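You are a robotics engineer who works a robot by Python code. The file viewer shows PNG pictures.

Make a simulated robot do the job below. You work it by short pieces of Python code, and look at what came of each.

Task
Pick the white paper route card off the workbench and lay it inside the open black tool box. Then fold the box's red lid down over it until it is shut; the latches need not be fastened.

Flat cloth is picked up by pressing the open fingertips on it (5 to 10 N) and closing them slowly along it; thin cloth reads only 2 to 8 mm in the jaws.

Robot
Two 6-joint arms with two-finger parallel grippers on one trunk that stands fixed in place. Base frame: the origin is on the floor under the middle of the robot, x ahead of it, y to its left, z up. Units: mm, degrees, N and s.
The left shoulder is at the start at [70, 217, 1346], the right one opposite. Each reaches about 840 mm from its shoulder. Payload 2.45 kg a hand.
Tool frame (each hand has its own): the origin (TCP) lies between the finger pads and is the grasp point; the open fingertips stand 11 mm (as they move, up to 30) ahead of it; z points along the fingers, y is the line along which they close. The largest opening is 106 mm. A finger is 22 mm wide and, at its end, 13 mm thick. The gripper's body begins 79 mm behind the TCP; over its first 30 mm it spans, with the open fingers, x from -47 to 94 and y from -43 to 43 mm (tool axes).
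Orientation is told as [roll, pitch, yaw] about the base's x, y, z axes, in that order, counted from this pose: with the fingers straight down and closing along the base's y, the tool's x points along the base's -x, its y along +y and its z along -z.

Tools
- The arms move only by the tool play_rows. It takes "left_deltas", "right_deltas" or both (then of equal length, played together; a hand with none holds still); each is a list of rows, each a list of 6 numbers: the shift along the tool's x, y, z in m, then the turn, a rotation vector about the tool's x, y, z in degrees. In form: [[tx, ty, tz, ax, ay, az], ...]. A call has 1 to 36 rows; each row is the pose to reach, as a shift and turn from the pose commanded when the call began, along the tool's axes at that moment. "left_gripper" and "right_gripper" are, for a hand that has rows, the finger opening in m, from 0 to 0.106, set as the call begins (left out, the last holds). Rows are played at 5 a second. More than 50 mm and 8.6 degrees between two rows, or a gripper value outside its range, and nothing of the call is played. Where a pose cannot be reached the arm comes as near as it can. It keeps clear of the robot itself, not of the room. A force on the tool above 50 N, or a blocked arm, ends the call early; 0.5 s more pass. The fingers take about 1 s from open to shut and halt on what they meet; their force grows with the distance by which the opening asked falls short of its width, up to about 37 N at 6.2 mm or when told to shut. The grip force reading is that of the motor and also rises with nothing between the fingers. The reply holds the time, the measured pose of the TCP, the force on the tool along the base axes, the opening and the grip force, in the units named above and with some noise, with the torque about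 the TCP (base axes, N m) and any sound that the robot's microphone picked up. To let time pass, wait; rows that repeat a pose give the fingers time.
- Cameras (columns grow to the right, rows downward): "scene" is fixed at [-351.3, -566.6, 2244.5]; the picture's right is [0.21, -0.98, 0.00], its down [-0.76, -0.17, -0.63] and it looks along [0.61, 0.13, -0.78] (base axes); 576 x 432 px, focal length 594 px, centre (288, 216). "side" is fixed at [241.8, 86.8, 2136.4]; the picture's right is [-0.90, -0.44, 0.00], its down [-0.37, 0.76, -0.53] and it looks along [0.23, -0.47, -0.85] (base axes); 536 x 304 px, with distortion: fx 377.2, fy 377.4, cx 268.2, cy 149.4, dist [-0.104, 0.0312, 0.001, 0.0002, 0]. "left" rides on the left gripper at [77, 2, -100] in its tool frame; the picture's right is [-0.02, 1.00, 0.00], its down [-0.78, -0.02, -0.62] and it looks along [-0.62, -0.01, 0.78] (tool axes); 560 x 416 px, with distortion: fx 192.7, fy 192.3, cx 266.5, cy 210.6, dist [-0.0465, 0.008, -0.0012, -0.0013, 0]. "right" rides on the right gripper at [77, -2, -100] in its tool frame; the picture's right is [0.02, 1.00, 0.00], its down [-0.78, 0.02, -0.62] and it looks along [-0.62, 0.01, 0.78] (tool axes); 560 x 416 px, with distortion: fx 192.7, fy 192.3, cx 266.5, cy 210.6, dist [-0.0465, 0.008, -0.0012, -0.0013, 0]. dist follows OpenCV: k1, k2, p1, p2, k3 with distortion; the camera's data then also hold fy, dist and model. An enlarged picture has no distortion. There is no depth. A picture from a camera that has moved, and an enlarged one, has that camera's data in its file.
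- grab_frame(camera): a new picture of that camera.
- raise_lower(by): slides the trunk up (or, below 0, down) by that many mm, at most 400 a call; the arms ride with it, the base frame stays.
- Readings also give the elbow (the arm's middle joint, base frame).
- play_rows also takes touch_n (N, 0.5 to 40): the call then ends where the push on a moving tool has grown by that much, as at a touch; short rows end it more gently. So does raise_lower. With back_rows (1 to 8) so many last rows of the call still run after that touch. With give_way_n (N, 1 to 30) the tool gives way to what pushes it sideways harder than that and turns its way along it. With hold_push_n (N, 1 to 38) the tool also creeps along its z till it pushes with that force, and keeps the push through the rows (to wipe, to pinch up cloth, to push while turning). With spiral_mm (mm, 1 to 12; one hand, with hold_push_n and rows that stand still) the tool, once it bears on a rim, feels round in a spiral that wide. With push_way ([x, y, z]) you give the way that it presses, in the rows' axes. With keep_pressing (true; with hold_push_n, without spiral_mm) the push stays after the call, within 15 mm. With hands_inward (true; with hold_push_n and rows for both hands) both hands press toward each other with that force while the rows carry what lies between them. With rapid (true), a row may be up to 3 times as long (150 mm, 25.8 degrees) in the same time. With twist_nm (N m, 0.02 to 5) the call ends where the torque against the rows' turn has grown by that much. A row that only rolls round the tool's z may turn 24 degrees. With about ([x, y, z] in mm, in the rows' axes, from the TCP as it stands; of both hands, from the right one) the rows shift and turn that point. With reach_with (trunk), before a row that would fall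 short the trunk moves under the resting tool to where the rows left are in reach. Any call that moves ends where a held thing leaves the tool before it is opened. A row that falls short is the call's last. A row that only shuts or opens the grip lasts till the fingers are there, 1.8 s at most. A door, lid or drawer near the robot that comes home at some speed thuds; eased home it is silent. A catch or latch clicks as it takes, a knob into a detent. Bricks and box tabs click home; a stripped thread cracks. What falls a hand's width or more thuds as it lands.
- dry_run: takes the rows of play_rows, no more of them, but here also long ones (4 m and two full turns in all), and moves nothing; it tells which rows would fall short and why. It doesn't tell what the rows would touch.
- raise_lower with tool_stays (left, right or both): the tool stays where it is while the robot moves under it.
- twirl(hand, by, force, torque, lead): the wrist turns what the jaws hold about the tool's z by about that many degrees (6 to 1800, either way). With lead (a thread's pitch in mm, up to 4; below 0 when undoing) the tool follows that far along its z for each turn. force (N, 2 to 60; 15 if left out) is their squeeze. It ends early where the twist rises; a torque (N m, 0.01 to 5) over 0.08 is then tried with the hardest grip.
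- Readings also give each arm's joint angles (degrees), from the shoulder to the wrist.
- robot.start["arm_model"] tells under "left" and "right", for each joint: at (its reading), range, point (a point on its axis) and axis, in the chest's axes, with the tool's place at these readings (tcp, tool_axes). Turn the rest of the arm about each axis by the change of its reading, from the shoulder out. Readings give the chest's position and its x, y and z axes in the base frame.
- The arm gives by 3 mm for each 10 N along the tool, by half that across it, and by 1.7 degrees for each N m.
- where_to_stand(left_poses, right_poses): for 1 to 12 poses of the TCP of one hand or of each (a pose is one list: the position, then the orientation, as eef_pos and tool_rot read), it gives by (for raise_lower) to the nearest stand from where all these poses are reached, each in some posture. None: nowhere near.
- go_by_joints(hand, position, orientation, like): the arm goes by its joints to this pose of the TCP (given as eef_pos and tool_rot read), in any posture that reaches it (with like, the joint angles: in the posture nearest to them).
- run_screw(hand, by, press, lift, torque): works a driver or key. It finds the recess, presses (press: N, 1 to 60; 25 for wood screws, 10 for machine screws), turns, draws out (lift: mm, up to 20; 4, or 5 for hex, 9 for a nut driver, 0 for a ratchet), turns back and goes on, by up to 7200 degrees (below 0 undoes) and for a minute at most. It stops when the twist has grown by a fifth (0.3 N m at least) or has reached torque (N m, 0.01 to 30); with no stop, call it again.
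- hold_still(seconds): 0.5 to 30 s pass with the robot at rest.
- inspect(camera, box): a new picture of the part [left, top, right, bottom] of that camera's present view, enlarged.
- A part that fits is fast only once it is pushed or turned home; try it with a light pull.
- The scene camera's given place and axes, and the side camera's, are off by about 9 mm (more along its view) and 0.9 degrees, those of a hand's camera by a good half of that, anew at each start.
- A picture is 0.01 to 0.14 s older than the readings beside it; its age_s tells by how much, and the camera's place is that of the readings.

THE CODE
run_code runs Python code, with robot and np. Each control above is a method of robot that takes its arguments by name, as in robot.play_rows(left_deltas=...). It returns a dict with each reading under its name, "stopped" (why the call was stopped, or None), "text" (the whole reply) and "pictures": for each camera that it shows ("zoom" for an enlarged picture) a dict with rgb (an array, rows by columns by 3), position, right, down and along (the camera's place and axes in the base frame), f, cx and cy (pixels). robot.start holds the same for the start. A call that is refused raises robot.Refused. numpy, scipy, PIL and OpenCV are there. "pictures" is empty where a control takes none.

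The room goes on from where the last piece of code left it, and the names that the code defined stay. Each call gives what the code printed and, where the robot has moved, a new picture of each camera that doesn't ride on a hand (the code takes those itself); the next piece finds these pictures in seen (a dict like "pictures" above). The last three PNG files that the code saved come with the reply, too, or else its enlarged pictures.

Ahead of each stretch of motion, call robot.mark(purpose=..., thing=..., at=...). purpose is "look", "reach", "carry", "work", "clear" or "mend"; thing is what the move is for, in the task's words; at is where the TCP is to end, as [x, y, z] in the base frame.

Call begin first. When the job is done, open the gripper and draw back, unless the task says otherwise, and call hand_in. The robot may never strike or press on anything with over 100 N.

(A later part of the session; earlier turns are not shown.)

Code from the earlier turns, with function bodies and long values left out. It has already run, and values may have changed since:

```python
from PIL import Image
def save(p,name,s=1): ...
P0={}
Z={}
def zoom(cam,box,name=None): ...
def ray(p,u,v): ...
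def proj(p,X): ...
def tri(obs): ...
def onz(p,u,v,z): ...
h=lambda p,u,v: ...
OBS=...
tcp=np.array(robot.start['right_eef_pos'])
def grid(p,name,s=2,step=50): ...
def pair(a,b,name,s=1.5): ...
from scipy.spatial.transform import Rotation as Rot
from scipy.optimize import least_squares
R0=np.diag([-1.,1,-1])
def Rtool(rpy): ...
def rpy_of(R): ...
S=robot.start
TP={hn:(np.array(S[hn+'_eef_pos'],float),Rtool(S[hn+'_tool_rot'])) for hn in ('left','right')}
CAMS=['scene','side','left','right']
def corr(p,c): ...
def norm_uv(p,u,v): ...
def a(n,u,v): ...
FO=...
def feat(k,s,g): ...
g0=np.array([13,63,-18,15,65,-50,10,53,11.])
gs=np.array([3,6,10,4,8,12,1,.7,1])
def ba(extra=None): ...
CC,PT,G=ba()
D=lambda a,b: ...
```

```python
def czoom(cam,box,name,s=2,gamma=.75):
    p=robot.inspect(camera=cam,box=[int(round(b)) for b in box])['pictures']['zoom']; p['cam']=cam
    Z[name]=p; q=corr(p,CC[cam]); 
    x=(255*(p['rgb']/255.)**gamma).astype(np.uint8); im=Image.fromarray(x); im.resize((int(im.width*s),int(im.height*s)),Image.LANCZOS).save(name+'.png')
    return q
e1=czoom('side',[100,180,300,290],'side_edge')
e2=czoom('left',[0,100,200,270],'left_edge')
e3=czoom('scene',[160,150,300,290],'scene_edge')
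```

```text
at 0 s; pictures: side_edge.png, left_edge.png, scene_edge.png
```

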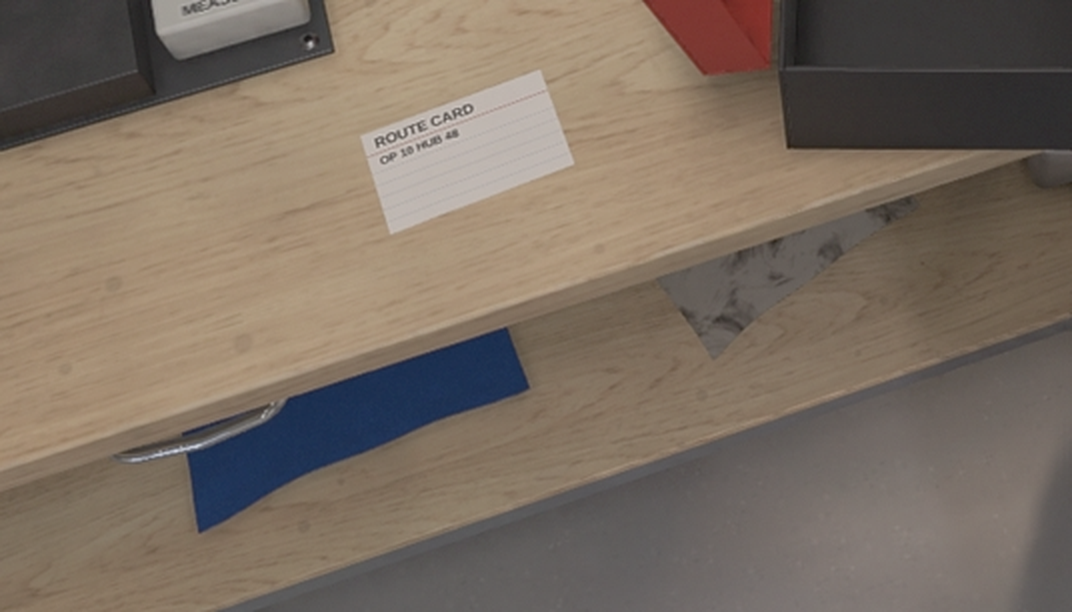

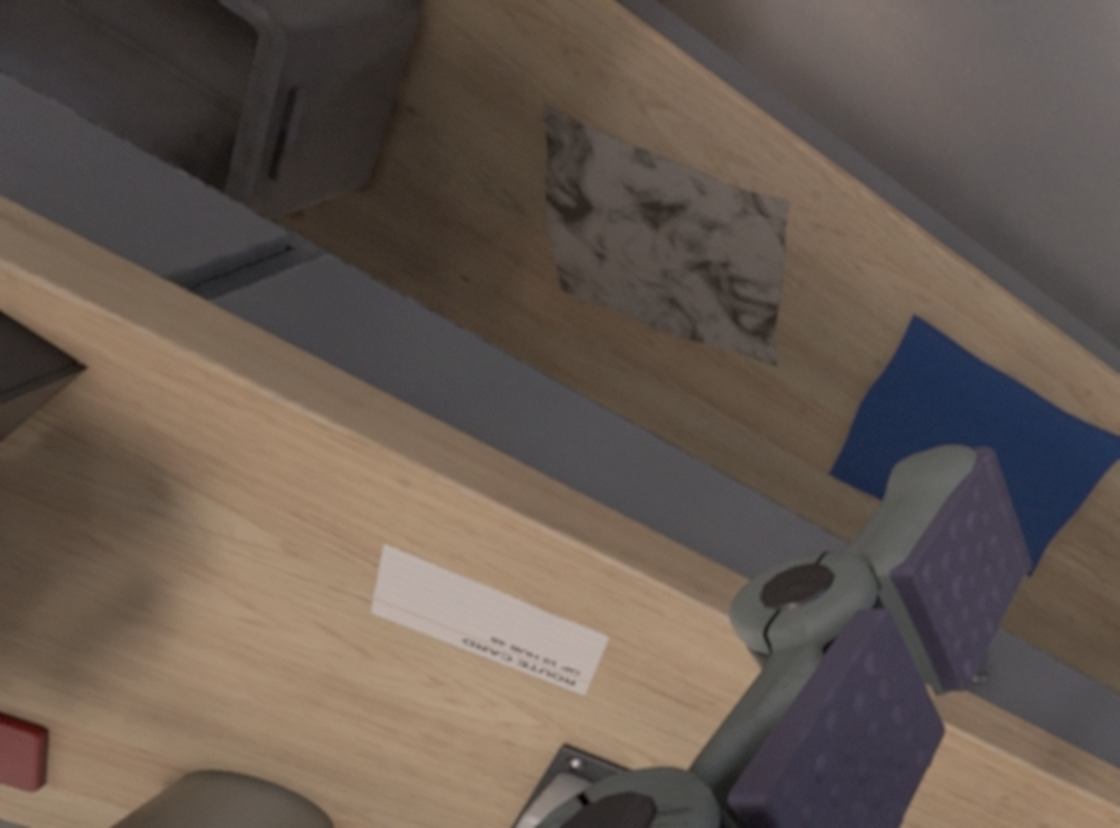

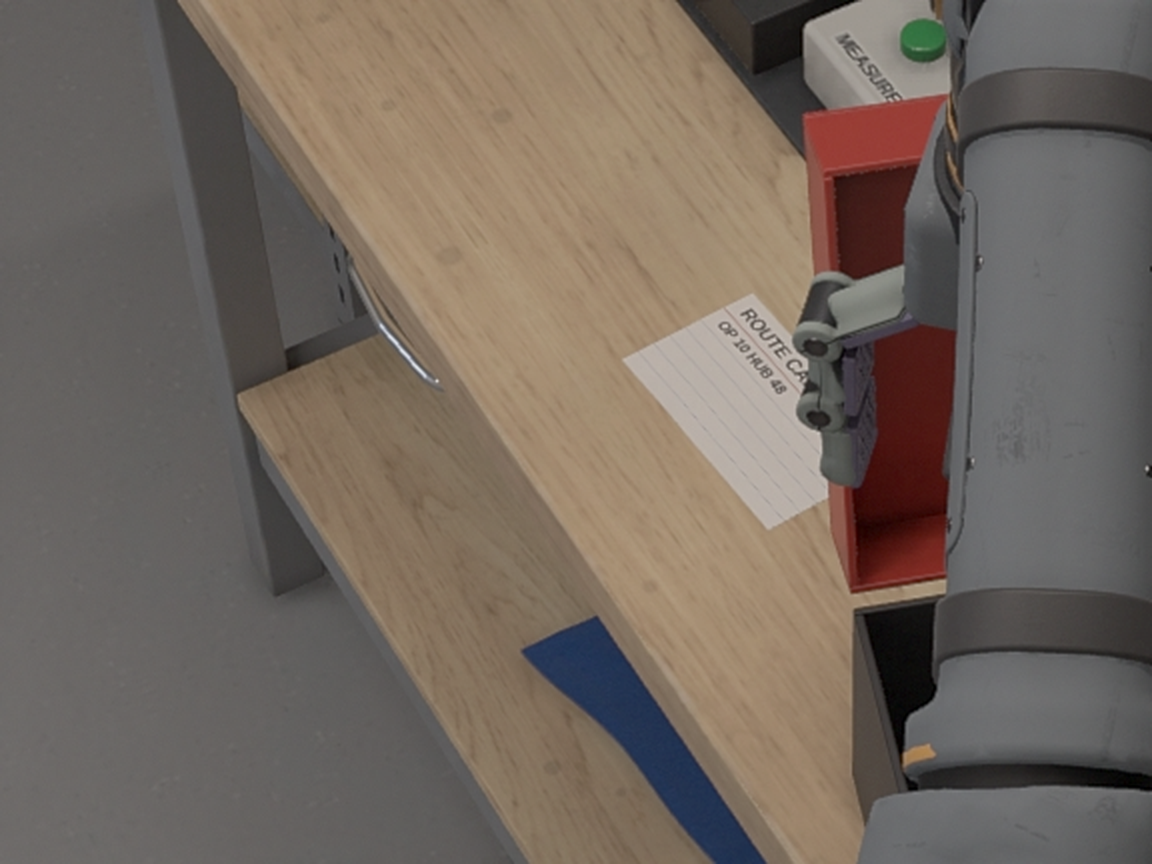

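```python
ZT=901.5
E=[onz(e1,u/2,v/2,ZT) for u,v in [(0,471),(500,310),(950,163)]]+[onz(e2,u/2,v/2,ZT) for u,v in [(0,262),(400,458),(730,618),(1100,806)]]+[onz(e3,u/2,v/2,ZT) for u,v in [(200,0),(545,505),(790,855)]]
E=np.array(E);print(E)
c=E.mean(0);U=np.linalg.svd(E-c)[2][0];U*=np.sign(U[0]);print(np.degrees(np.arctan2(U[1],U[0])))
N=np.array([U[1],-U[0],0]) # into the bench
print('resid',(E-c)@N)
cardc=np.mean([PT[k] for k in PT if k.startswith('card')],0)
O=c+U*((cardc-c)@U)
def tob(X): X=np.array(X)-O; return np.array([X@U,X@N,X[...,2]]).T
def fromb(u,n,z): return O+u*U+n*N+np.array([0,0,z])
print(O,U.tolist(),N.tolist())
for k in PT: print(k,tob(PT[k]))
print('gauge corner',tob(onz(e1,333/2,52/2,ZT)))
print('handle',tob(tri([h(e1,280,405),h(e3,437,386),h(e2,980,678)])[0]))
print('shoulders',tob([70,217,1346]),tob([70,-217,1346]))
# top thickness
o,d=ray(e2,400/2,400/2); t=((O-o)@N)/(d@N); print('lower edge',tob(o+t*d))
```

```text
[[ 868.2   52.2  901.5]
 [ 644.2 -168.7  901.5]
 [ 425.3 -386.5  901.5]
 [ 472.2 -339.9  901.5]
 [ 590.5 -222.5  901.5]
 [ 720.5  -91.4  901.5]
 [ 936.1  112.   901.5]
 [ 920.   105.1  901.5]
 [ 641.1 -171.1  901.5]
 [ 481.9 -331.8  901.5]]
44.61149581843822
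resid [-0.7 -0.8  0.6  0.3 -0.1 -2.2  4.4 -1.9 -1.2  1.4]
[ 641.9 -172.   901.5] [0.7118851517544827, 0.7022958996829591, 0.0] [0.7022958996829591, -0.7118851517544827, 0.0]
card_TL [ 66.3 148.1   0.3]
card_TR [-60.5 157.    0.2]
card_BR [-66.   81.9   0.2]
card_BL [60.2 72.5  0.3]
rim_hinge_near [-205.4   47.   124. ]
rim_hinge_far [-335.7  419.1  124. ]
rim_latch_far [-529.6  351.7  124. ]
rim_latch_near [-400.1  -22.3  124.1]
lid_in_near [-151.    64.5  328. ]
lid_out_near [-111.4   79.   318.3]
lid_in_far [-278.9  438.9  328. ]
lid_out_far [-241.2  452.6  318.2]
lid_low_in_near [-201.2   48.1  130.6]
floor_hinge_far [-337.1  415.9    3.5]
bot_latch_near [-400.8  -21.6    0.5]
pin_far [-235.5  371.4  334.9]
gauge corner [ 72.4 216.5   0. ]
handle [ 220.    31.8 -114.3]
shoulders [-133.9 -678.5  444.5] [-438.7 -369.6  444.5]
lower edge [-97.7   0.  -35.6]
at 0 s; pictures: none, as the robot has not moved
```

```python
t1=czoom('side',[205,85,240,125],'side_tab')
t2=czoom('scene',[330,145,385,185],'scene_tab')
t3=czoom('right',[215,262,275,305],'right_tab')
AM=robot.start['arm_model']['right']
at=np.array(AM['at']);pts=np.array(AM['point']);axs=np.array(AM['axis']);rng=np.array(AM['range'])
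CH=np.array(S['chest position'],float);CA=np.array(S['chest axes'],float).T
def fk(q,dz=0):
    R=np.eye(3);t=np.zeros(3);J=[]
    for i in range(7):
        J.append(R@pts[i]+t)
        if i==2: continue
        Ri=Rot.from_rotvec(axs[i]/np.linalg.norm(axs[i])*np.radians(q[i]-at[i])).as_matrix()
        t=t+R@(pts[i]-Ri@pts[i]);R=R@Ri
    w=lambda X:(CA@np.array(X).T).T+CH+[0,0,dz]
    return w(R@np.array(AM['tcp'])+t),CA@R@np.array(AM['tool_axes']).T,w(J)
idx=[0,1,3,4,5,6]
def ik(p,R,q0,dz=0):
    def f(x):
        q=np.zeros(7);q[idx]=x;a,B,_=fk(q,dz)
        return np.r_[a-p,200*Rot.from_matrix(B@R.T).as_rotvec()]
    s=least_squares(f,np.clip(np.array(q0)[idx],rng[idx,0]+.01,rng[idx,1]-.01),bounds=(rng[idx,0],rng[idx,1]))
    q=np.zeros(7);q[idx]=s.x;return q,np.linalg.norm(s.fun)
def allik(p,R,dz=0,n=25):
    out=[];rs=np.random.RandomState(0)
    for i in range(n):
        q,e=ik(p,R,rs.uniform(rng[:,0],rng[:,1]),dz)
        if e<1 and not any(abs(q-o).max()<2 for o in out): out.append(q)
    return out
print(fk(at))
EZ=np.array([0,0,1.])
def frame(z,x): z=z/np.linalg.norm(z);x=x-z*(x@z);x/=np.linalg.norm(x);return np.stack([x,np.cross(z,x),z],1)
sd=lambda a:np.sin(np.radians(a));cd=lambda a:np.cos(np.radians(a))
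```

```text
(array([ 319.8, -458.1, 1399.5]), array([[-1., -0.,  0.],
       [-0.,  1., -0.],
       [-0., -0., -1.]]), array([[  69.6, -147.7, 1346.8],
       [  69.6, -216.7, 1346.8],
       [  51.4, -298.3, 1378.2],
       [  34.4, -488.7, 1466.1],
       [ 125. , -496.9, 1523.1],
       [ 319.4, -458. , 1616.5],
       [ 319.5, -458. , 1561.5]]))
at 0 s; pictures: side_tab.png, scene_tab.png, right_tab.png
```

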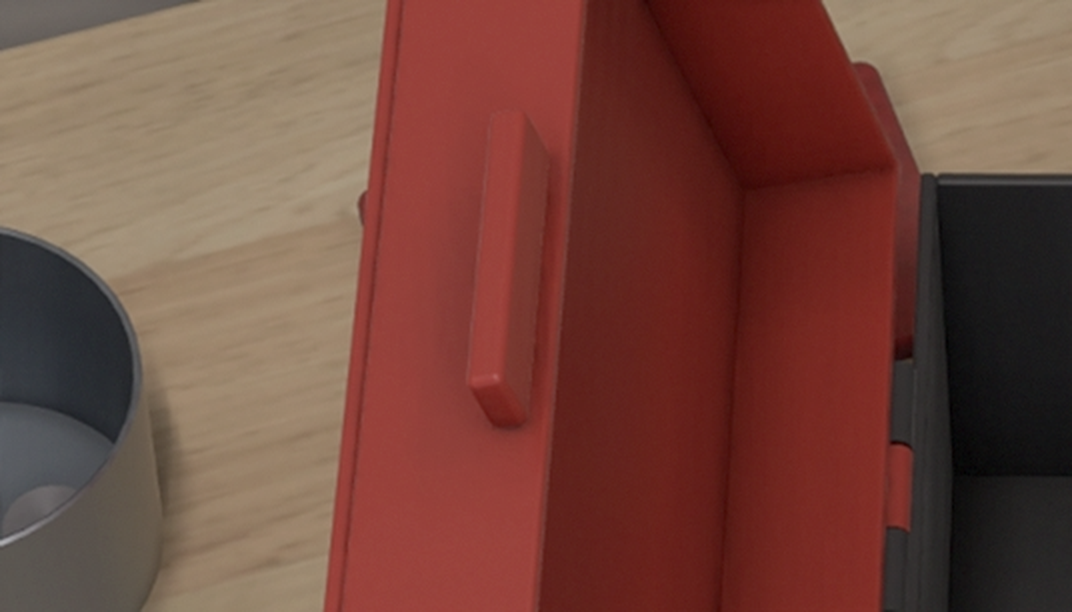

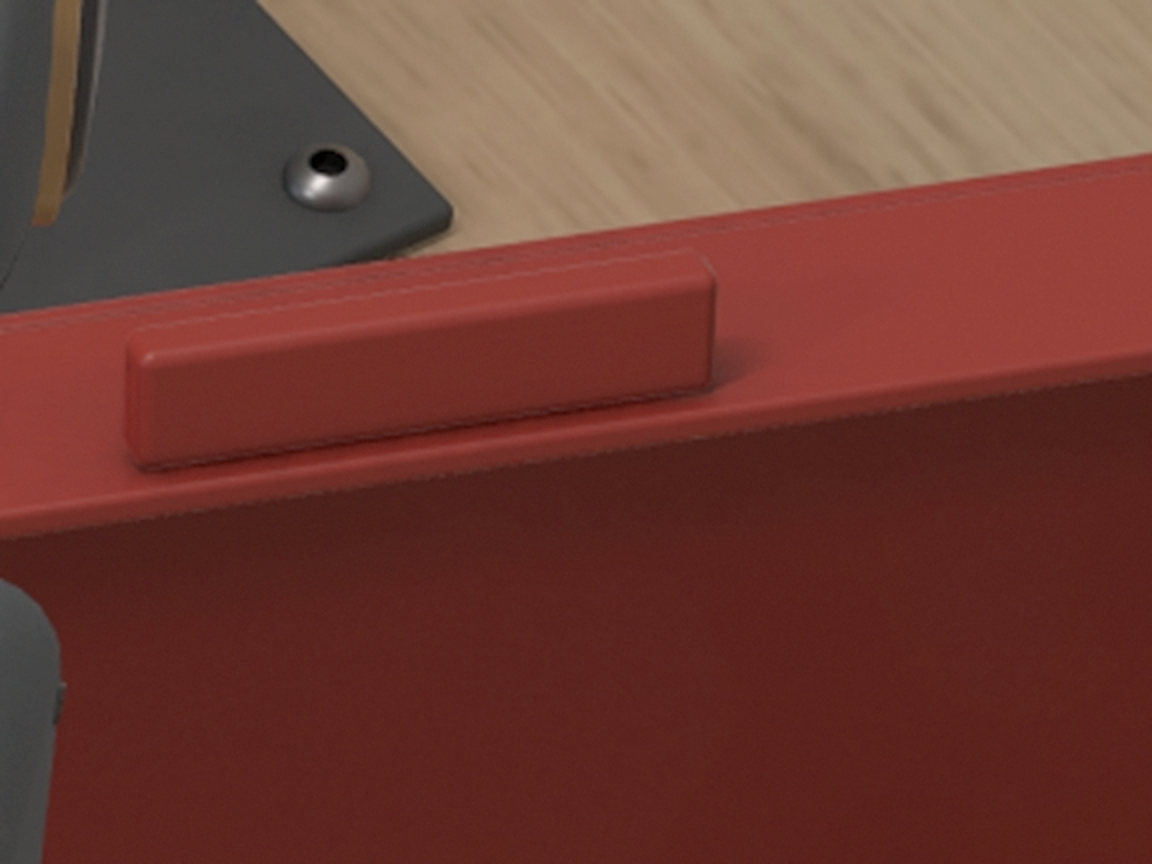

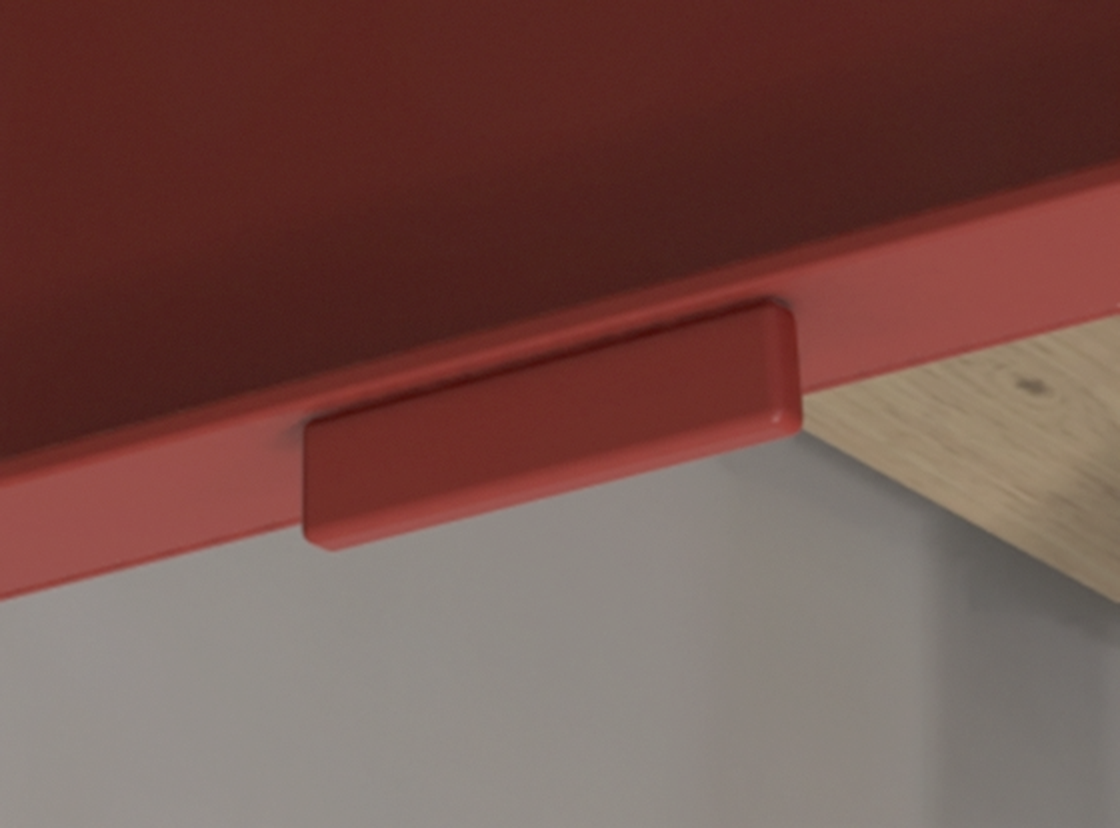

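```python
BL=(PT['rim_hinge_far']-PT['rim_hinge_near']+PT['rim_latch_far']-PT['rim_latch_near']);BL[2]=0;BL/=np.linalg.norm(BL)  # along the box, away
BW=np.cross(EZ,BL)  # toward the hinge side
B0=PT['rim_hinge_near'].copy()
tobox=lambda X:np.array([(np.array(X)-B0)@BL,(np.array(X)-B0)@BW,(np.array(X)-B0)@EZ]).T
frombox=lambda l,w,z:B0+l*BL+w*BW+z*EZ
print(BL.tolist(),BW.tolist())
for k in PT: print(k,tobox(PT[k]))
for k,o in {'tab_top_near':[h(t1,497,380),h(t2,147,358),h(t3,780,420)],'tab_top_far':[h(t1,524,113),h(t2,714,275),h(t3,304,535)],'tab_base_near':[h(t1,524,424),h(t2,143,470),h(t3,778,298)],'tab_base_far':[h(t1,550,160),h(t2,712,388),h(t3,305,422)]}.items():
    X,e=tri(o);PT[k]=X;print(k,tobox(X),e)
for dz in (0,-100,-200):
    print('dz',dz)
    cand={}
    for t in (20,30):
        z=N*sd(t)-EZ*cd(t)
        cand['slideA%d'%t]=(fromb(0,125,0)-28*z,frame(z,-N))
        cand['slideB%d'%t]=(fromb(0,125,0)-28*z,frame(z,-U))
    cand['pinch']=(fromb(0,-32,0),frame(N,-U))
    cand['pinch2']=(fromb(0,-32,0),frame(N,U))
    z=BL*cd(45)-EZ*sd(45)
    cand['lay']=(frombox(270,-103,-120)-80*z,frame(z,-BW))
    for k,(p,R) in cand.items():
        for q in allik(p,R,dz,12):
            J=fk(q,dz)[2];print(k,q,'elbow',J[3],'wrist',J[5])
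```

```text
[0.4290811735598759, -0.9032659334307255, 0.0] [0.9032659334307255, 0.4290811735598759, -0.0]
card_TL [   6.1  289.8 -123.8]
card_TR [  56.2  172.9 -123.9]
card_BR [ -12.9  143.1 -123.8]
card_BL [ -63.3  259.1 -123.7]
rim_hinge_near [0. 0. 0.]
rim_hinge_far [394.2  -0.7  -0. ]
rim_latch_far [ 394.4 -206.     0. ]
rim_latch_near [  -1.4 -206.7    0.1]
lid_in_near [ -1.4  57.1 204. ]
lid_out_near [ -0.7  99.3 194.3]
lid_in_far [394.2  59.4 203.9]
lid_out_far [394.8  99.5 194.2]
lid_low_in_near [-0.4  4.2  6.6]
floor_hinge_far [ 391.7   -3.1 -120.5]
bot_latch_near [  -0.5 -207.1 -123.5]
pin_far [316.3  78.2 210.9]
tab_top_near [163.8  67.  218.6] [0.1 0.4 0.3]
tab_top_far [231.3  66.5 218.8] [0.1 0.2 0.2]
tab_base_near [163.3  63.1 204.4] [0.4 0.5 0.4]
tab_base_far [231.2  62.6 204.7] [0.5 0.2 0.4]
dz 0
slideA30 [ 57.6  -4.    0.   19.7 -28.3 -59.5  59.1] elbow [ 336.2 -195.8 1212.8] wrist [ 643.6 -173.7 1113.7]
slideB30 [ 57.5  -4.    0.   19.9 -28.3 -59.6 -30.9] elbow [ 336.  -195.8 1212.3] wrist [ 643.6 -173.8 1113.6]
slideB30 [ 66.8  -4.    0.    2.1 149.5  52.2 154.2] elbow [ 354.2 -196.1 1257. ] wrist [ 643.6 -173.7 1113.6]
lay [ 10.5  37.8   0.   80.9  -2.7 -71.1 -25.2] elbow [ 141.4 -399.1 1120.9] wrist [ 461.4 -448.1 1115.5]
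dz -100
slideA20 [ 62.5  -1.5   0.   32.1 -15.3 -80.8  47.3] elbow [ 347.2 -208.9 1135.6] wrist [ 670.8 -201.3 1131.7]
slideB20 [ 62.4  -1.5   0.   32.1 -15.3 -80.9 -42.7] elbow [ 347.1 -208.9 1135.3] wrist [ 670.7 -201.3 1131.7]
slideA30 [ 52.   -4.6   0.   47.9 -25.2 -79.8  48.6] elbow [ 321.5 -192.9 1087.3] wrist [ 643.6 -173.7 1113.7]
slideB30 [ 51.9  -4.6   0.   47.9 -25.2 -79.8 -41.4] elbow [ 321.4 -192.9 1087.2] wrist [ 643.5 -173.8 1113.6]
lay [ 12.8  47.1   0.   92.    6.9 -84.  -26.9] elbow [ 143.4 -434.8 1055.9] wrist [ 461.4 -448.1 1115.5]
lay [ -49.9  132.9    0.    92.  -119.7   43.6 -146.7] elbow [ 243.7 -434.7 1354.7] wrist [ 461.4 -448.  1115.4]
dz -200
slideA20 [ 67.2  -1.6   0.   41.  -15.1 -94.1  43.8] elbow [ 355.4 -208.5 1059. ] wrist [ 670.8 -201.3 1131.7]
slideB20 [ 67.2  -1.5   0.   41.  -15.1 -94.1 -46.2] elbow [ 355.4 -208.5 1058.8] wrist [ 670.7 -201.3 1131.7]
slideA30 [ 57.8  -4.9   0.   55.4 -24.8 -92.1  43.5] elbow [ 336.2 -191.4 1013.6] wrist [ 643.6 -173.7 1113.7]
slideB30 [ 57.7  -4.9   0.   55.4 -24.8 -92.1 -46.6] elbow [ 336.2 -191.4 1013.5] wrist [ 643.5 -173.8 1113.6]
lay [ 21.4  53.3   0.   96.8  13.7 -95.3 -31.1] elbow [ 162.1 -455.5  992.2] wrist [ 461.4 -448.1 1115.5]
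lay [-30.6 126.6   0.   96.8  67.2 -54.   15.3] elbow [ 185.5 -455.4 1284.8] wrist [ 461.4 -448.1 1115.5]
lay [ -30.6  126.7    0.    96.8 -112.8   54.  -164.7] elbow [ 185.6 -455.3 1284.8] wrist [ 461.4 -448.  1115.5]
at 0 s; pictures: none, as the robot has not moved
```

```python
from scipy.interpolate import CubicSpline
from scipy.spatial.transform import RotationSpline
def path(keys,vmax=38,wmax=7,ease=True,n=None):
    P=np.array([k[0] for k in keys]);Rs=Rot.from_matrix([k[1] for k in keys])
    d=[max(np.linalg.norm(P[i+1]-P[i])/vmax,np.degrees((Rs[i+1]*Rs[i].inv()).magnitude())/wmax,1e-3) for i in range(len(P)-1)]
    s=np.r_[0,np.cumsum(d)];cs=CubicSpline(s,P,bc_type='natural');rs=RotationSpline(s,Rs)
    ss=np.linspace(0,s[-1],400);pp=cs(ss);rr=rs(ss)
    c=np.r_[0,np.cumsum(np.maximum(np.linalg.norm(np.diff(pp,axis=0),axis=1)/vmax,np.degrees((rr[1:]*rr[:-1].inv()).magnitude())/wmax))]
    m=n or 1
    while True:
        i=np.arange(m);v=np.minimum(1,np.minimum(i+.7,m-1-i+.5)/3) if ease else np.ones(m)
        if n or v.sum()>=c[-1]: break
        m+=1
    t=np.interp(np.cumsum(v)/v.sum()*c[-1],c,ss)
    return [(cs(x),rs(x).as_matrix()) for x in t]
def rows(poses,base):
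    p,R=base
    return [list(map(float,np.r_[R.T@(a-p)/1000,np.degrees(Rot.from_matrix(R.T@B).as_rotvec())])) for a,B in poses]
def boxdist(X,c,A,hs): 
    d=np.abs((X-c)@A)-hs; return np.linalg.norm(np.maximum(d,0),axis=1)+np.minimum(d.max(1),0)
er=lambda th:-BW*cd(th)+EZ*sd(th); en=lambda th:BW*sd(th)+EZ*cd(th)
AB=np.stack([BL,BW,EZ],1)
def obstacles(th=105):
    return {'lid':(frombox(197,3,3)+er(th)*106+en(th)*21,np.stack([BL,er(th),en(th)],1),np.array([198,104,22])),
    'wnear':(frombox(1,-103,-62),AB,np.array([2,103,62])),'wfar':(frombox(393,-103,-62),AB,np.array([2,103,62])),
    'whinge':(frombox(197,-1,-62),AB,np.array([198,2,62])),'wlatch':(frombox(197,-205,-62),AB,np.array([198,2,62])),
    'latch':(frombox(55,-220,-15),AB,np.array([40,14,15])),
    'bench':(fromb(0,300,-18),np.stack([U,N,EZ],1),np.array([1200,300,18]))}
def spheres(q,dz):
    p,R,J=fk(q,dz);X=[];r=[];nm=[]
    def add(a,b,rad,name,k=6):
        for t in np.linspace(0,1,k): X.append(a+(b-a)*t);r.append(rad);nm.append(name)
    add(J[1],J[3],60,'upper');add(J[3],J[4],55,'elbow');add(J[4],J[5],45,'fore');add(J[5],p-R[:,2]*115,52,'body')
    add(p+R@[77,0,-100],p+R@[85,0,-110],28,'cam',2);add(p-R[:,2]*70,p+R[:,2]*15,13,'fing')
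    return np.array(X),np.array(r),nm
def check(poses,q,dz=0,skip=(),every=1):
    ob=obstacles()
    for i,(p,R) in enumerate(poses):
        q2,e=ik(p,R,q,dz);X,r,nm=spheres(q2,dz)
        best=min((float((boxdist(X,*o)-r).min()),k,nm[int((boxdist(X,*o)-r).argmin())]) for k,o in ob.items() if k not in skip)
        if i%every==0 or i==len(poses)-1 or e>1: print(i,p,np.round(q2[idx]).astype(int),'dq %.0f err %.1f'%(abs(q2-q).max(),e),'%.0f %s %s'%best)
        q=q2
    return q
def meas(r): return np.array(r['right_eef_pos'],float),Rtool(r['right_tool_rot'])
def slerp(A,B,t): return (Rot.from_rotvec(t*Rot.from_matrix(B@A.T).as_rotvec()).as_matrix())@A
CMD=meas(S)
tl=33
RS=frame(N*sd(tl)-EZ*cd(tl),-N)
TIP=np.array([10,0,27.5])
p_press=fromb(0,120,0)-RS@TIP
p_pre=p_press+EZ*22
reach1=path([CMD,(np.array([470,-250,1215.]),slerp(CMD[1],RS,.5)),(p_pre+EZ*70-N*35-U*8,slerp(CMD[1],RS,.95)),(p_pre,RS)])
q=check(reach1,at,every=2)
print(robot.dry_run(right_deltas=rows(reach1,CMD))['text'])
p_sl=fromb(-20,15,0)-RS@TIP
q=check([(p_press,RS),(p_sl,RS)],q)
for yaw in (10,15,20,25):
    zp=N*cd(yaw)+U*sd(yaw);RP=frame(zp,-U);pp=fromb(-20,-7,2)-28*zp
    check([(pp-zp*40,RP),(pp,RP)],q)
    print(robot.where_to_stand(right_poses=[list(pp-zp*40)+list(rpy_of(RP)),list(pp)+list(rpy_of(RP)),list(p_press)+list(rpy_of(RS))])['text'])
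def lidpose(th,b=50):
    z=BL*sd(b)-er(th)*cd(b);R=frame(z,er(th))
    return frombox(197,3,3)+er(th)*220+en(th)*10-28*z,R
for th in (105,50,0): print(th,allik(*lidpose(th),0,15))
```

```text
0 [ 326.2 -452.  1393.4] [  29  114  102  120 -113   13] dq 2 err 0.0 306 lid fing
2 [ 343.9 -411.6 1363.5] [  27  115  111  120 -105   23] dq 6 err 0.0 263 lid fing
4 [ 370.4 -358.  1322.4] [ 18 127 120 125 -85  33] dq 11 err 0.0 210 lid fing
6 [ 402.7 -308.5 1280.2] [  6 147 125 135 -60  38] dq 12 err 1.8 165 lid fing
7 [ 422.  -286.4 1258.8] [  3 147 127 132 -52  43] dq 8 err 18.2 148 lid fing
8 [ 443.9 -267.  1237.4] [ -1 147 129 129 -44  49] dq 8 err 34.9 129 lid fing
9 [ 468.5 -250.8 1216.2] [ -6 147 129 124 -36  56] dq 8 err 51.7 110 lid fing
10 [ 495.6 -238.3 1195.4] [-11 147 128 117 -29  63] dq 7 err 68.4 90 lid fing
11 [ 524.2 -229.4 1174.9] [-16 147 126 109 -22  71] dq 8 err 84.7 70 lid fing
12 [ 553.5 -223.4 1154.3] [-22 147 123  99 -17  82] dq 11 err 100.8 52 lid fing
13 [ 582.7 -220.2 1133. ] [-27 147 120  84 -12  97] dq 15 err 116.6 38 lid fing
14 [ 611.3 -219.5 1110.6] [-32 147 116  62  -9 119] dq 22 err 132.1 22 lid fing
15 [ 638.5 -221.1 1086.6] [-38 147 113  30  -7 152] dq 33 err 147.1 6 lid fing
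16 [ 663.5 -225.  1060.6] [-42 147 109  10  -7 172] dq 20 err 161.4 -8 lid fing
17 [ 685.1 -231.  1032. ] [-45 147 105  11  -7 172] dq 4 err 175.6 -22 lid fing
18 [ 702.1 -238.9 1001. ] [-49 147 102  11  -6 172] dq 3 err 188.8 -34 lid fing
19 [ 713.4 -246.4  973.9] [-52 147  99  12  -5 172] dq 3 err 199.3 -34 lid fing
20 [ 719.5 -251.1  957.5] [-54 147  97  12  -4 172] dq 2 err 205.9 -34 lid fing
21 [ 721.5 -252.7  952. ] [-54 147  97  12  -4 172] dq 1 err 208.1 -34 lid fing
right hand would fall short: row 8, 9, 10, 11, 12, 13, 14, 15, 16, 17, 18, 19, 20, 21, 22 (row 8: joint 2 at its end (1 is at the shoulder); short by 37.0 mm and 3.0 degrees; another posture of the arm reaches the last pose; with reach_with the robot looks for a place from which the rows are in reach)
0 [ 721.5 -252.7  930. ] [-56 147  96  12  -4 172] dq 2 err 215.8 -26 lid fing
1 [ 633.6 -192.   930. ] [-52 147 110  11 -12 172] dq 15 err 203.2 12 whinge fing
0 [ 567.3 -141.7  903.5] [-66 147 123 -26 -68  81] dq 91 err 248.2 10 wnear cam
1 [ 599.9 -164.8  903.5] [-66 147 118 -26 -66  82] dq 4 err 244.2 -5 wnear cam
by: None
0 [ 564.1 -146.6  903.5] [-66 147 123 -28 -68  80] dq 92 err 235.6 11 wnear cam
1 [ 598.6 -166.9  903.5] [-66 147 118 -28 -65  82] dq 5 err 233.8 -4 wnear cam
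by: None
0 [ 561.3 -151.9  903.5] [-66 147 122 -30 -67  79] dq 93 err 223.5 11 wnear cam
1 [ 597.4 -169.   903.5] [-66 147 118 -30 -64  81] dq 5 err 223.8 -2 wnear cam
by: None
0 [ 559.  -157.4  903.5] [-66 147 122 -31 -66  78] dq 94 err 211.8 11 wnear cam
1 [ 596.5 -171.3  903.5] [-66 147 117 -32 -63  81] dq 5 err 214.2 -1 wnear cam
by: None
105 [array([  64.1,   11. ,    0. ,   57.5,  -42.1,  -95.7, -145.9])]
50 []
0 []
at 0 s; pictures: scene, side
```

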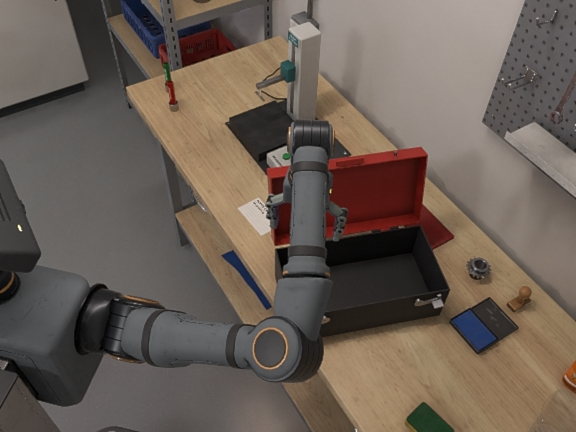

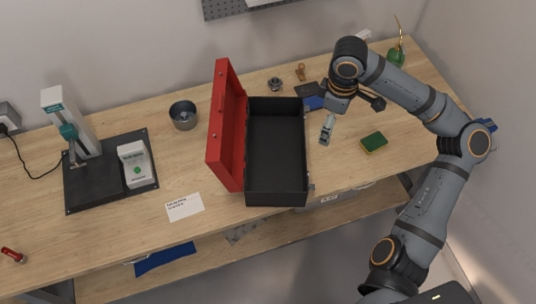

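```python
rng_true=rng.copy()
def ikfree(p,R,q0,dz):
    global rng
    rng=np.array([[-66,170],[-60,89],[-1,1],[2,144],[-360,360],[-180,180],[-360,360.]])
    try: return ik(p,R,q0,dz)
    finally: rng=rng_true
qs=np.array([57,-4,0,30,-28,-60,59.])
wrap=lambda a:(a+180)%360-180
def both(q):
    a=wrap(q[idx]);b=a.copy();b[3]=wrap(b[3]+180);b[4]*=-1;b[5]=wrap(b[5]+180);return np.round(a).astype(int),np.round(b[3:]).astype(int)
for dz in (0,-100,-200):
  for yaw in (10,25,40):
    zp=N*cd(yaw)+U*sd(yaw);RP=frame(zp,-U);pp=fromb(-20,-7,2)-28*zp
    q,e=ikfree(pp-30*zp,RP,qs,dz);print(dz,yaw,both(q),round(e,1),fk(q,dz)[2][3], robot.where_to_stand(right_poses=[list(pp-zp*30)+list(rpy_of(RP))])['text'] if dz==0 else '',robot.where_to_stand(right_poses=[list(pp-zp*30)+list(rpy_of(frame(zp,U)))])['text'] if dz==0 else '')
print(robot.where_to_stand(right_poses=[list(p_press)+list(rpy_of(RS))])['text'])
for dz in (0,-100):
  for b in (40,50,60):
    for th in (105,80,50,25,0):
        q,e=ikfree(*lidpose(th,b),qs,dz);print(dz,b,th,both(q),round(e,1))
```

```text
0 10 (array([   8,  -22,   51, -135,  -56,   34]), array([  45,   56, -146])) 0.0 [ 138.9 -106.  1077.7] by: None by: None
0 25 (array([  -3,  -17,   67, -147,  -36,   44]), array([  33,   36, -136])) 0.0 [  85.6 -129.5 1061.1] by: -800.0 by: -800.0
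0 40 (array([  -7,   -9,   75, -169,  -23,   71]), array([  11,   23, -109])) 0.0 [  61.3 -172.  1051.2] by: 0.0 by: 0.0
-100 10 (array([  -2,  -30,   80, -134,  -42,   16]), array([  46,   42, -164])) 0.0 [ 89.4 -65.7 989.4]  
-100 25 (array([ -10,  -25,   93, -137,  -21,   23]), array([  43,   21, -157])) 0.0 [ 49.4 -91.7 975.8]  
-100 40 (array([ -14,  -13,   99, -156,   -6,   54]), array([  24,    6, -126])) 0.0 [  29.8 -150.2  957.9]  
-200 10 (array([  -6,  -43,   98, -134,  -30,    1]), array([  46,   30, -179])) 0.0 [ 75.8 -12.7 928.1]  
-200 25 (array([ -13,  -38,  110, -107,   -9,  -20]), array([ 73,   9, 160])) 0.0 [ 45.1 -35.2 910.3]  
-200 40 (array([-14, -20, 117, 179,  12,  72]), array([  -1,  -12, -108])) 0.0 [  29.7 -114.2  868.6]  
by: -200.0
0 40 105 (array([  74,   12,   43,  -37,  -99, -144]), array([143,  99,  36])) 0.0
0 40 80 (array([  47,   38,   92,    5, -108, -130]), array([-175,  108,   50])) 0.0
0 40 50 (array([  6,  89, 105,  52, -73, -76]), array([-128,   73,  104])) 76.2
0 40 25 (array([-56,  89,  94, -64, -65,  55]), array([ 116,   65, -125])) 120.1
0 40 0 (array([-66,  85,  87, -81, -70,  87]), array([ 99,  70, -93])) 16.4
0 50 105 (array([  64,   11,   57,  -42,  -96, -146]), array([138,  96,  34])) 0.0
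0 50 80 (array([  40,   36,   98,   -4, -103, -128]), array([176, 103,  52])) 0.0
0 50 50 (array([ -2,  89, 114,  31, -77, -57]), array([-149,   77,  123])) 66.2
0 50 25 (array([-49,  89, 108, -37, -74,  26]), array([ 143,   74, -154])) 100.2
0 50 0 (array([-66,  87,  95, -65, -73,  75]), array([ 115,   73, -105])) 14.6
0 60 105 (array([  56,   10,   67,  -48,  -90, -146]), array([132,  90,  34])) 0.0
0 60 80 (array([  34,   33,  103,  -15,  -97, -127]), array([165,  97,  53])) 0.0
0 60 50 (array([ -9,  89, 118,  16, -81, -45]), array([-164,   81,  135])) 48.8
0 60 25 (array([-44,  89, 113, -28, -81,  17]), array([ 152,   81, -163])) 74.8
0 60 0 (array([-64,  89, 101, -51, -77,  65]), array([ 129,   77, -115])) 7.3
-100 40 105 (array([  94,   11,   23,  -41,  -98, -145]), array([139,  98,  35])) 0.0
-100 40 80 (array([  65,   32,   84,   -5, -115, -141]), array([175, 115,  39])) 0.0
-100 40 50 (array([ 25,  89, 102,  62, -84, -90]), array([-118,   84,   90])) 58.4
-100 40 25 (array([  0,  89, 113,  29, -78, -39]), array([-151,   78,  141])) 163.7
-100 40 0 (array([-65,  89,  84, -79, -81,  90]), array([101,  81, -90])) 78.9
-100 50 105 (array([  78,   10,   49,  -45,  -99, -151]), array([135,  99,  29])) 0.0
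-100 50 80 (array([  58,   31,   92,  -11, -110, -140]), array([169, 110,  40])) 0.0
-100 50 50 (array([ 19,  89, 111,  47, -85, -76]), array([-133,   85,  104])) 56.6
-100 50 25 (array([-17,  89, 120,   0, -85, -13]), array([-180,   85,  167])) 138.1
-100 50 0 (array([-62,  89,  96, -63, -84,  72]), array([ 117,   84, -108])) 77.0
-100 60 105 (array([  68,    9,   63,  -50,  -94, -153]), array([130,  94,  27])) 0.0
-100 60 80 (array([  51,   30,   98,  -19, -104, -138]), array([161, 104,  42])) 0.0
-100 60 50 (array([ 12,  89, 117,  31, -88, -64]), array([-149,   88,  116])) 47.7
-100 60 25 (array([-20,  89, 121,  -6, -90,  -9]), array([174,  90, 171])) 110.2
-100 60 0 (array([-56,  89, 106, -48, -87,  57]), array([ 132,   87, -123])) 66.7
at 0 s; pictures: scene, side
```

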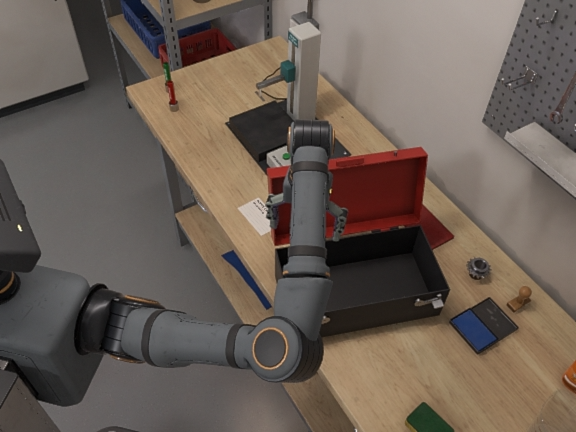

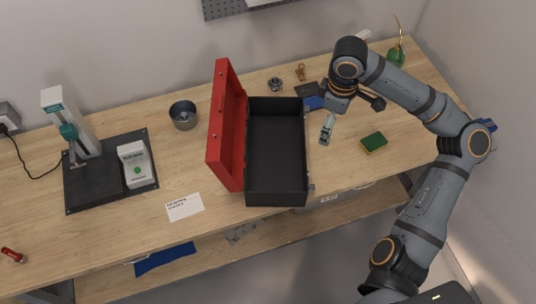

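```python
az=lambda a:np.array([cd(a),sd(a),0.])
def wts(poses): return robot.where_to_stand(right_poses=[list(map(float,p))+list(map(float,rpy_of(R))) for p,R in poses])['text']
for a_ in (-30,-20):
  for tl in (25,30,35):
    RS=frame(az(a_)*sd(tl)-EZ*cd(tl),-az(a_));p_press=fromb(0,120,0)-RS@TIP
    print('slide',a_,tl,wts([(p_press,RS)]),end=' ');check([(p_press,RS)],qs,skip=('bench',))
    p_sl=fromb(-30,15,0)-RS@TIP
    print('   end',wts([(p_sl,RS)]),end=' ');check([(p_sl,RS)],qs,skip=('bench',))
for u in (0,-30,-60):
  for a_ in (-25,-20,-15,-10,-5):
    zp=az(a_);RP=frame(zp,-U);pp=fromb(u,-9,2)-28*zp
    print('pinch',u,a_,wts([(pp-40*zp,RP),(pp,RP)]),end=' ');check([(pp,RP)],np.array([0,-10,0,70,10,25,-110.]),skip=('bench',))
```

```text
slide -30 25 by: -200.0 0 [ 723.9 -256.1  930.6] [ 54  -1  29 -14 -62  35] dq 24 err 0.0 60 lid fore
   end by: -100.0 0 [ 628.8 -202.4  930.6] [ 27  -8  74 -21 -79  32] dq 44 err 0.0 97 lid body
slide -30 30 by: -200.0 0 [ 721.8 -254.9  930.3] [ 47  -2  40 -18 -62  36] dq 23 err 0.0 69 lid body
   end by: -100.0 0 [ 626.7 -201.2  930.3] [ 23 -10  77 -25 -75  33] dq 47 err 0.0 103 lid body
slide -30 35 by: -200.0 0 [ 719.6 -253.6  929.8] [ 42  -3  46 -23 -59  38] dq 21 err 0.0 75 lid body
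   end by: -300.0 0 [ 624.5 -199.9  929.8] [ 19 -12  80 -30 -70  34] dq 50 err 0.0 109 lid body
slide -20 25 by: -200.0 0 [ 723.8 -256.5  930.6] [ 51   1  35  -9 -62  22] dq 37 err 0.0 47 lid fore
   end by: -100.0 0 [ 628.7 -202.9  930.6] [ 25  -6  77 -15 -78  22] dq 47 err 0.0 89 lid body
slide -20 30 by: -200.0 0 [ 721.4 -255.7  930.3] [ 44   0  45 -11 -61  23] dq 36 err 0.0 50 lid body
   end by: -100.0 0 [ 626.3 -202.   930.3] [ 21  -8  81 -18 -74  22] dq 51 err 0.0 93 lid body
slide -20 35 by: -200.0 0 [ 719.  -254.8  929.8] [ 39   0  52 -14 -58  24] dq 35 err 0.0 55 lid body
   end by: 0.0 0 [ 623.9 -201.1  929.8] [ 17  -9  84 -22 -68  22] dq 54 err 0.0 98 lid body
pinch 0 -25 by: None 0 [ 610.2 -153.7  903.5] [   9  -17   53   40   44 -140] dq 30 err 0.0 144 whinge cam
pinch 0 -20 by: None 0 [ 609.3 -156.   903.5] [   6  -16   57   36   38 -136] dq 26 err 0.0 131 whinge cam
pinch 0 -15 by: -800.0 0 [ 608.5 -158.3  903.5] [   4  -14   61   30   32 -130] dq 20 err 0.0 117 whinge cam
pinch 0 -10 by: -800.0 0 [ 608.  -160.7  903.5] [   2  -12   64   23   28 -122] dq 13 err 0.0 103 whinge cam
pinch 0 -5 by: -800.0 0 [ 607.7 -163.1  903.5] [   1   -9   66   13   24 -111] dq 4 err 0.0 89 whinge cam
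pinch -30 -25 by: None 0 [ 588.8 -174.8  903.5] [   3  -16   61   40   41 -140] dq 30 err 0.0 131 whinge cam
pinch -30 -20 by: None 0 [ 587.9 -177.1  903.5] [   1  -14   65   36   35 -136] dq 26 err 0.0 119 whinge cam
pinch -30 -15 by: -800.0 0 [ 587.2 -179.4  903.5] [  -1  -12   68   30   30 -129] dq 20 err 0.0 106 whinge cam
pinch -30 -10 by: -800.0 0 [ 586.6 -181.8  903.5] [  -2  -10   70   22   26 -120] dq 12 err 0.0 92 wnear cam
pinch -30 -5 by: -700.0 0 [ 586.3 -184.2  903.5] [  -3   -7   71   12   23 -108] dq 3 err 0.0 78 wnear cam
pinch -60 -25 by: None 0 [ 567.5 -195.9  903.5] [  -2  -15   68   41   38 -140] dq 31 err 0.0 121 wnear cam
pinch -60 -20 by: -800.0 0 [ 566.5 -198.1  903.5] [  -4  -12   71   36   33 -135] dq 26 err 0.0 109 wnear cam
pinch -60 -15 by: -800.0 0 [ 565.8 -200.5  903.5] [  -6  -10   73   30   28 -127] dq 20 err 0.0 96 wnear cam
pinch -60 -10 by: 0.0 0 [ 565.3 -202.8  903.5] [  -7   -7   75   22   25 -118] dq 12 err 0.0 82 wnear cam
pinch -60 -5 by: -100.0 0 [ 565.  -205.3  903.5] [  -8   -4   76   12   22 -105] dq 8 err 0.0 68 wnear cam
at 0 s; pictures: scene, side
```

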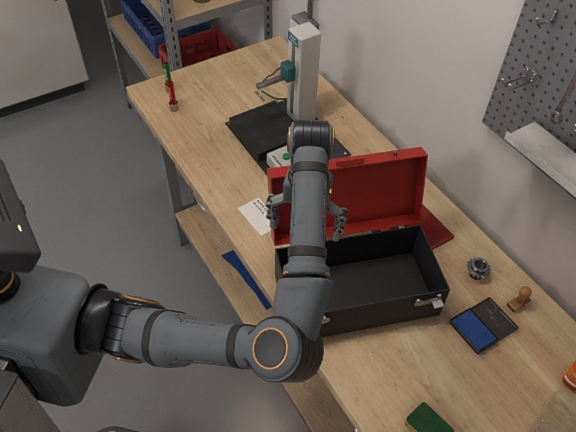

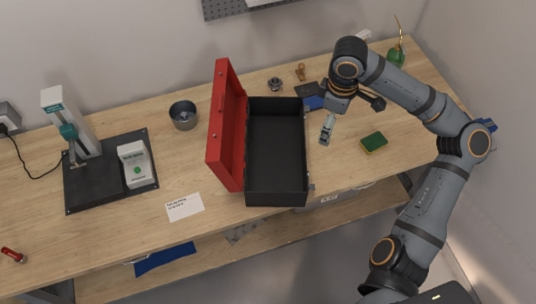

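```python
a_,tl=-25,33
RS=frame(az(a_)*sd(tl)-EZ*cd(tl),-az(a_));p_press=fromb(0,120,0)-RS@TIP;p_pre=p_press+EZ*22
q_pre,_=ik(p_pre,RS,qs)
def jpath(qa,qb,n,dz=0): return [fk(qa+(qb-qa)*t,dz)[:2] for t in np.linspace(0,1,n+1)[1:]]
ob=obstacles()
for t in np.linspace(0,1,13):
    q=at+(q_pre-at)*t;X,r,nm=spheres(q,0);p,R,J=fk(q)
    print(np.round(q[idx]),p,rpy_of(R),min((round(float((boxdist(X,*o)-r).min())),k,nm[int((boxdist(X,*o)-r).argmin())]) for k,o in ob.items()))
jp=jpath(at,q_pre,20)
print(robot.dry_run(right_deltas=rows(jp,CMD))['text'])
```

```text
[  30.  114.  101.  119. -115.   11.] [ 319.8 -458.1 1399.5] [-0.  -0.1  0.1] (316, 'lid', 'fing')
[  31.  104.   97.  108. -111.   13.] [ 366.3 -492.1 1375.9] [ 1.5 -8.2 -5.1] (279, 'lid', 'fing')
[  32.   95.   93.   97. -107.   14.] [ 411.9 -522.6 1347. ] [  3.8 -14.8 -11.2] (240, 'lid', 'fing')
[  33.   85.   89.   85. -102.   16.] [ 456.  -547.6 1311.8] [  6.6 -19.6 -17.8] (200, 'lid', 'fing')
[ 34.  76.  85.  74. -98.  17.] [ 498.  -564.7 1270.3] [  9.2 -22.8 -24.4] (159, 'lid', 'fing')
[ 35.  66.  81.  63. -94.  19.] [ 537.5 -571.7 1223.3] [ 11.2 -24.7 -30.4] (115, 'lid', 'fing')
[ 36.  56.  76.  51. -90.  20.] [ 574.2 -566.6 1172.6] [ 12.1 -25.7 -35.1] (67, 'lid', 'fing')
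[ 37.  47.  72.  40. -85.  22.] [ 607.8 -547.9 1121.1] [ 11.9 -26.3 -38.2] (17, 'lid', 'fing')
[ 38.  37.  68.  29. -81.  23.] [ 638.1 -515.1 1071.6] [ 10.6 -26.8 -39.4] (-35, 'lid', 'fing')
[ 39.  28.  64.  18. -77.  25.] [ 664.8 -468.4 1027.5] [  8.5 -27.6 -38.7] (-57, 'lid', 'body')
[ 40.  18.  60.   6. -72.  26.] [ 687.7 -408.7  991.3] [  5.9 -28.8 -36. ] (-69, 'lid', 'body')
[ 41.   8.  56.  -5. -68.  27.] [ 706.4 -337.   965.6] [  3.  -30.6 -31.4] (-27, 'lid', 'body')
[ 42.  -1.  52. -16. -64.  29.] [ 720.2 -254.6  952. ] [ -0. -33. -25.] (25, 'bench', 'fing')
right hand would fall short: row 5 (row 5: the arm can't take that pose from this posture; short by 36.0 mm and 5.0 degrees; another posture of the arm reaches the last pose; with reach_with the robot looks for a place from which the rows are in reach)
at 0 s; pictures: scene, side
```

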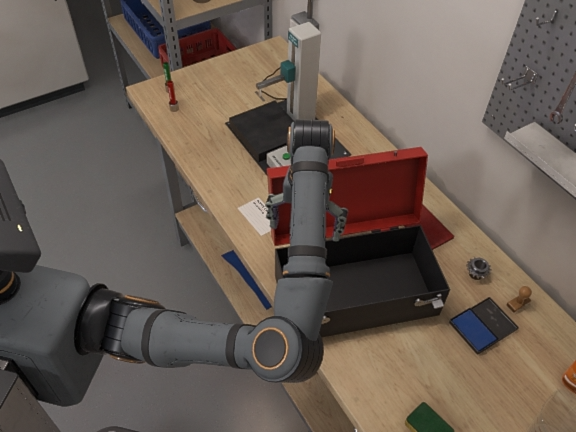

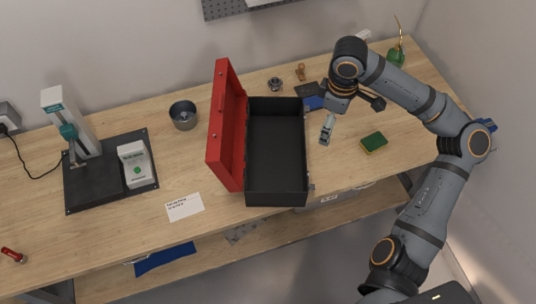

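```python
def jclear(qa,qb,dz=0):
    best=[];dev=0;pa,pb=fk(qa,dz)[0],fk(qb,dz)[0]
    for t in np.linspace(0,1,25):
        q=qa+(qb-qa)*t;X,r,nm=spheres(q,dz);p,R,_=fk(q,dz)
        X=np.vstack([X,[p+R@[0,s*62,z] for s in (1,-1) for z in (0,-50)]]);r=np.r_[r,[15]*4];nm=nm+['of']*4
        best.append(min((round(float((boxdist(X,*o)-r).min())),k,nm[int((boxdist(X,*o)-r).argmin())],round(t,2)) for k,o in ob.items()))
        dev=max(dev,np.linalg.norm(np.cross(p-pa,pb-pa))/np.linalg.norm(pb-pa))
    return min(best),round(dev)
for P in [(480,-230,1300),(520,-230,1320),(500,-220,1260),(470,-230,1230),(450,-240,1200),(500,-210,1180),(480,-280,1330)]:
    for a2,t2_ in ((-15,25),(-15,33)):
        R=frame(az(a2)*sd(t2_)-EZ*cd(t2_),-az(a2))
        q,e=ik(np.array(P,float),R,np.array([40,10,0,90,0,-100,10.]))
        print(P,t2_,np.round(q[idx]),round(e,1),jclear(at,q))
```

```text
(480, -230, 1300) 25 [  34.  -23.  131.  -44. -115.  -15.] 76.1 ((6, 'lid', 'fing', np.float64(0.67)), 144)
(480, -230, 1300) 33 [  34.  -23.  134.  -42. -115.  -15.] 53.2 ((11, 'lid', 'fing', np.float64(0.67)), 142)
(520, -230, 1320) 25 [  42.  -23.  122.  -46. -115.  -12.] 73.1 ((-3, 'lid', 'fing', np.float64(0.71)), 158)
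(520, -230, 1320) 33 [  41.  -23.  125.  -44. -115.  -12.] 49.9 ((2, 'lid', 'fing', np.float64(0.67)), 155)
(500, -220, 1260) 25 [  32.  -23.  128.  -41. -115.  -11.] 55.2 ((0, 'lid', 'fing', np.float64(0.67)), 145)
(500, -220, 1260) 33 [  31.  -23.  130.  -39. -115.  -11.] 31.7 ((6, 'lid', 'fing', np.float64(0.67)), 143)
(470, -230, 1230) 25 [  24.  -23.  135.  -40. -115.  -13.] 49.7 ((18, 'lid', 'fing', np.float64(0.62)), 134)
(470, -230, 1230) 33 [  23.  -23.  138.  -38. -115.  -13.] 26.4 ((23, 'lid', 'fing', np.float64(0.62)), 132)
(450, -240, 1200) 25 [  19.   42.  140.   48. -115.   49.] 39.6 ((114, 'lid', 'fing', np.float64(0.83)), 69)
(450, -240, 1200) 33 [  17.  -23.  142.  -37. -115.  -14.] 18.4 ((36, 'lid', 'fing', np.float64(0.58)), 126)
(500, -210, 1180) 25 [  23.  -23.  127.  -37. -115.   -7.] 22.9 ((8, 'lid', 'fing', np.float64(0.62)), 142)
(500, -210, 1180) 33 [  23.  -20.  130.  -31. -115.   -5.] 1.7 ((16, 'lid', 'fing', np.float64(0.62)), 134)
(480, -280, 1330) 25 [  41.   55.  129.   68. -115.   49.] 58.1 ((117, 'lid', 'fing', np.float64(1.0)), 53)
(480, -280, 1330) 33 [  40.   52.  132.   60. -115.   48.] 45.5 ((114, 'lid', 'fing', np.float64(0.96)), 60)
at 0 s; pictures: none, as the robot has not moved
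```

```python
for P in [(440,-290,1080),(470,-270,1080),(450,-250,1060),(480,-250,1040),(450,-320,1130),(480,-300,1120),(420,-260,1060),(430,-330,1160)]:
    for a2,t2_ in ((-15,33),(-10,42)):
        R=frame(az(a2)*sd(t2_)-EZ*cd(t2_),-az(a2))
        q,e=ik(np.array(P,float),R,np.array([10,15,0,120,0,-100,10.]))
        print(P,t2_,np.round(q[idx]),round(e,1),jclear(at,q))
```

```text
(440, -290, 1080) 33 [ -6.  36. 139.  20. -98.  38.] 0.0 ((49, 'wnear', 'of', np.float64(0.92)), 75)
(440, -290, 1080) 42 [-17.  55. 143.  21. -78.  51.] 0.0 ((45, 'wnear', 'of', np.float64(0.92)), 86)
(470, -270, 1080) 33 [   2.   14.  134.    4. -104.   20.] 0.0 ((49, 'lid', 'fing', np.float64(0.75)), 86)
(470, -270, 1080) 42 [ -7.  21. 138.   7. -89.  23.] 0.0 ((43, 'wnear', 'of', np.float64(0.83)), 84)
(450, -250, 1060) 33 [  -4.    2.  136.   -7. -100.   13.] 0.0 ((34, 'wnear', 'of', np.float64(0.75)), 96)
(450, -250, 1060) 42 [-13.   7. 140.  -3. -86.  13.] 0.0 ((27, 'wnear', 'of', np.float64(0.71)), 92)
(480, -250, 1040) 33 [ -1.   1. 129.  -7. -96.  13.] 0.0 ((16, 'wnear', 'of', np.float64(0.79)), 97)
(480, -250, 1040) 42 [ -9.   5. 133.  -4. -82.  12.] 0.0 ((11, 'wnear', 'of', np.float64(0.75)), 93)
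(450, -320, 1130) 33 [ -2.  70. 138.  46. -87.  58.] 0.0 ((80, 'lid', 'fing', np.float64(0.96)), 59)
(450, -320, 1130) 42 [-13.  90. 142.  40. -68.  74.] 12.3 ((68, 'lid', 'of', np.float64(0.79)), 80)
(480, -300, 1120) 33 [   8.   31.  133.   21. -106.   32.] 0.0 ((53, 'lid', 'fing', np.float64(0.88)), 71)
(480, -300, 1120) 42 [ -2.  46. 137.  26. -88.  40.] 0.0 ((50, 'lid', 'fing', np.float64(0.88)), 73)
(420, -260, 1060) 33 [ -10.   12.  142.    1. -100.   21.] 0.0 ((36, 'wnear', 'of', np.float64(0.71)), 90)
(420, -260, 1060) 42 [-19.  20. 144.   3. -85.  24.] 5.5 ((24, 'wnear', 'of', np.float64(0.71)), 92)
(430, -330, 1160) 33 [ -1.  90. 140.  59. -79.  69.] 12.8 ((99, 'lid', 'fing', np.float64(1.0)), 54)
(430, -330, 1160) 42 [ -5.  90. 144.  47. -77.  72.] 29.0 ((89, 'lid', 'of', np.float64(0.79)), 68)
at 0 s; pictures: none, as the robot has not moved
```

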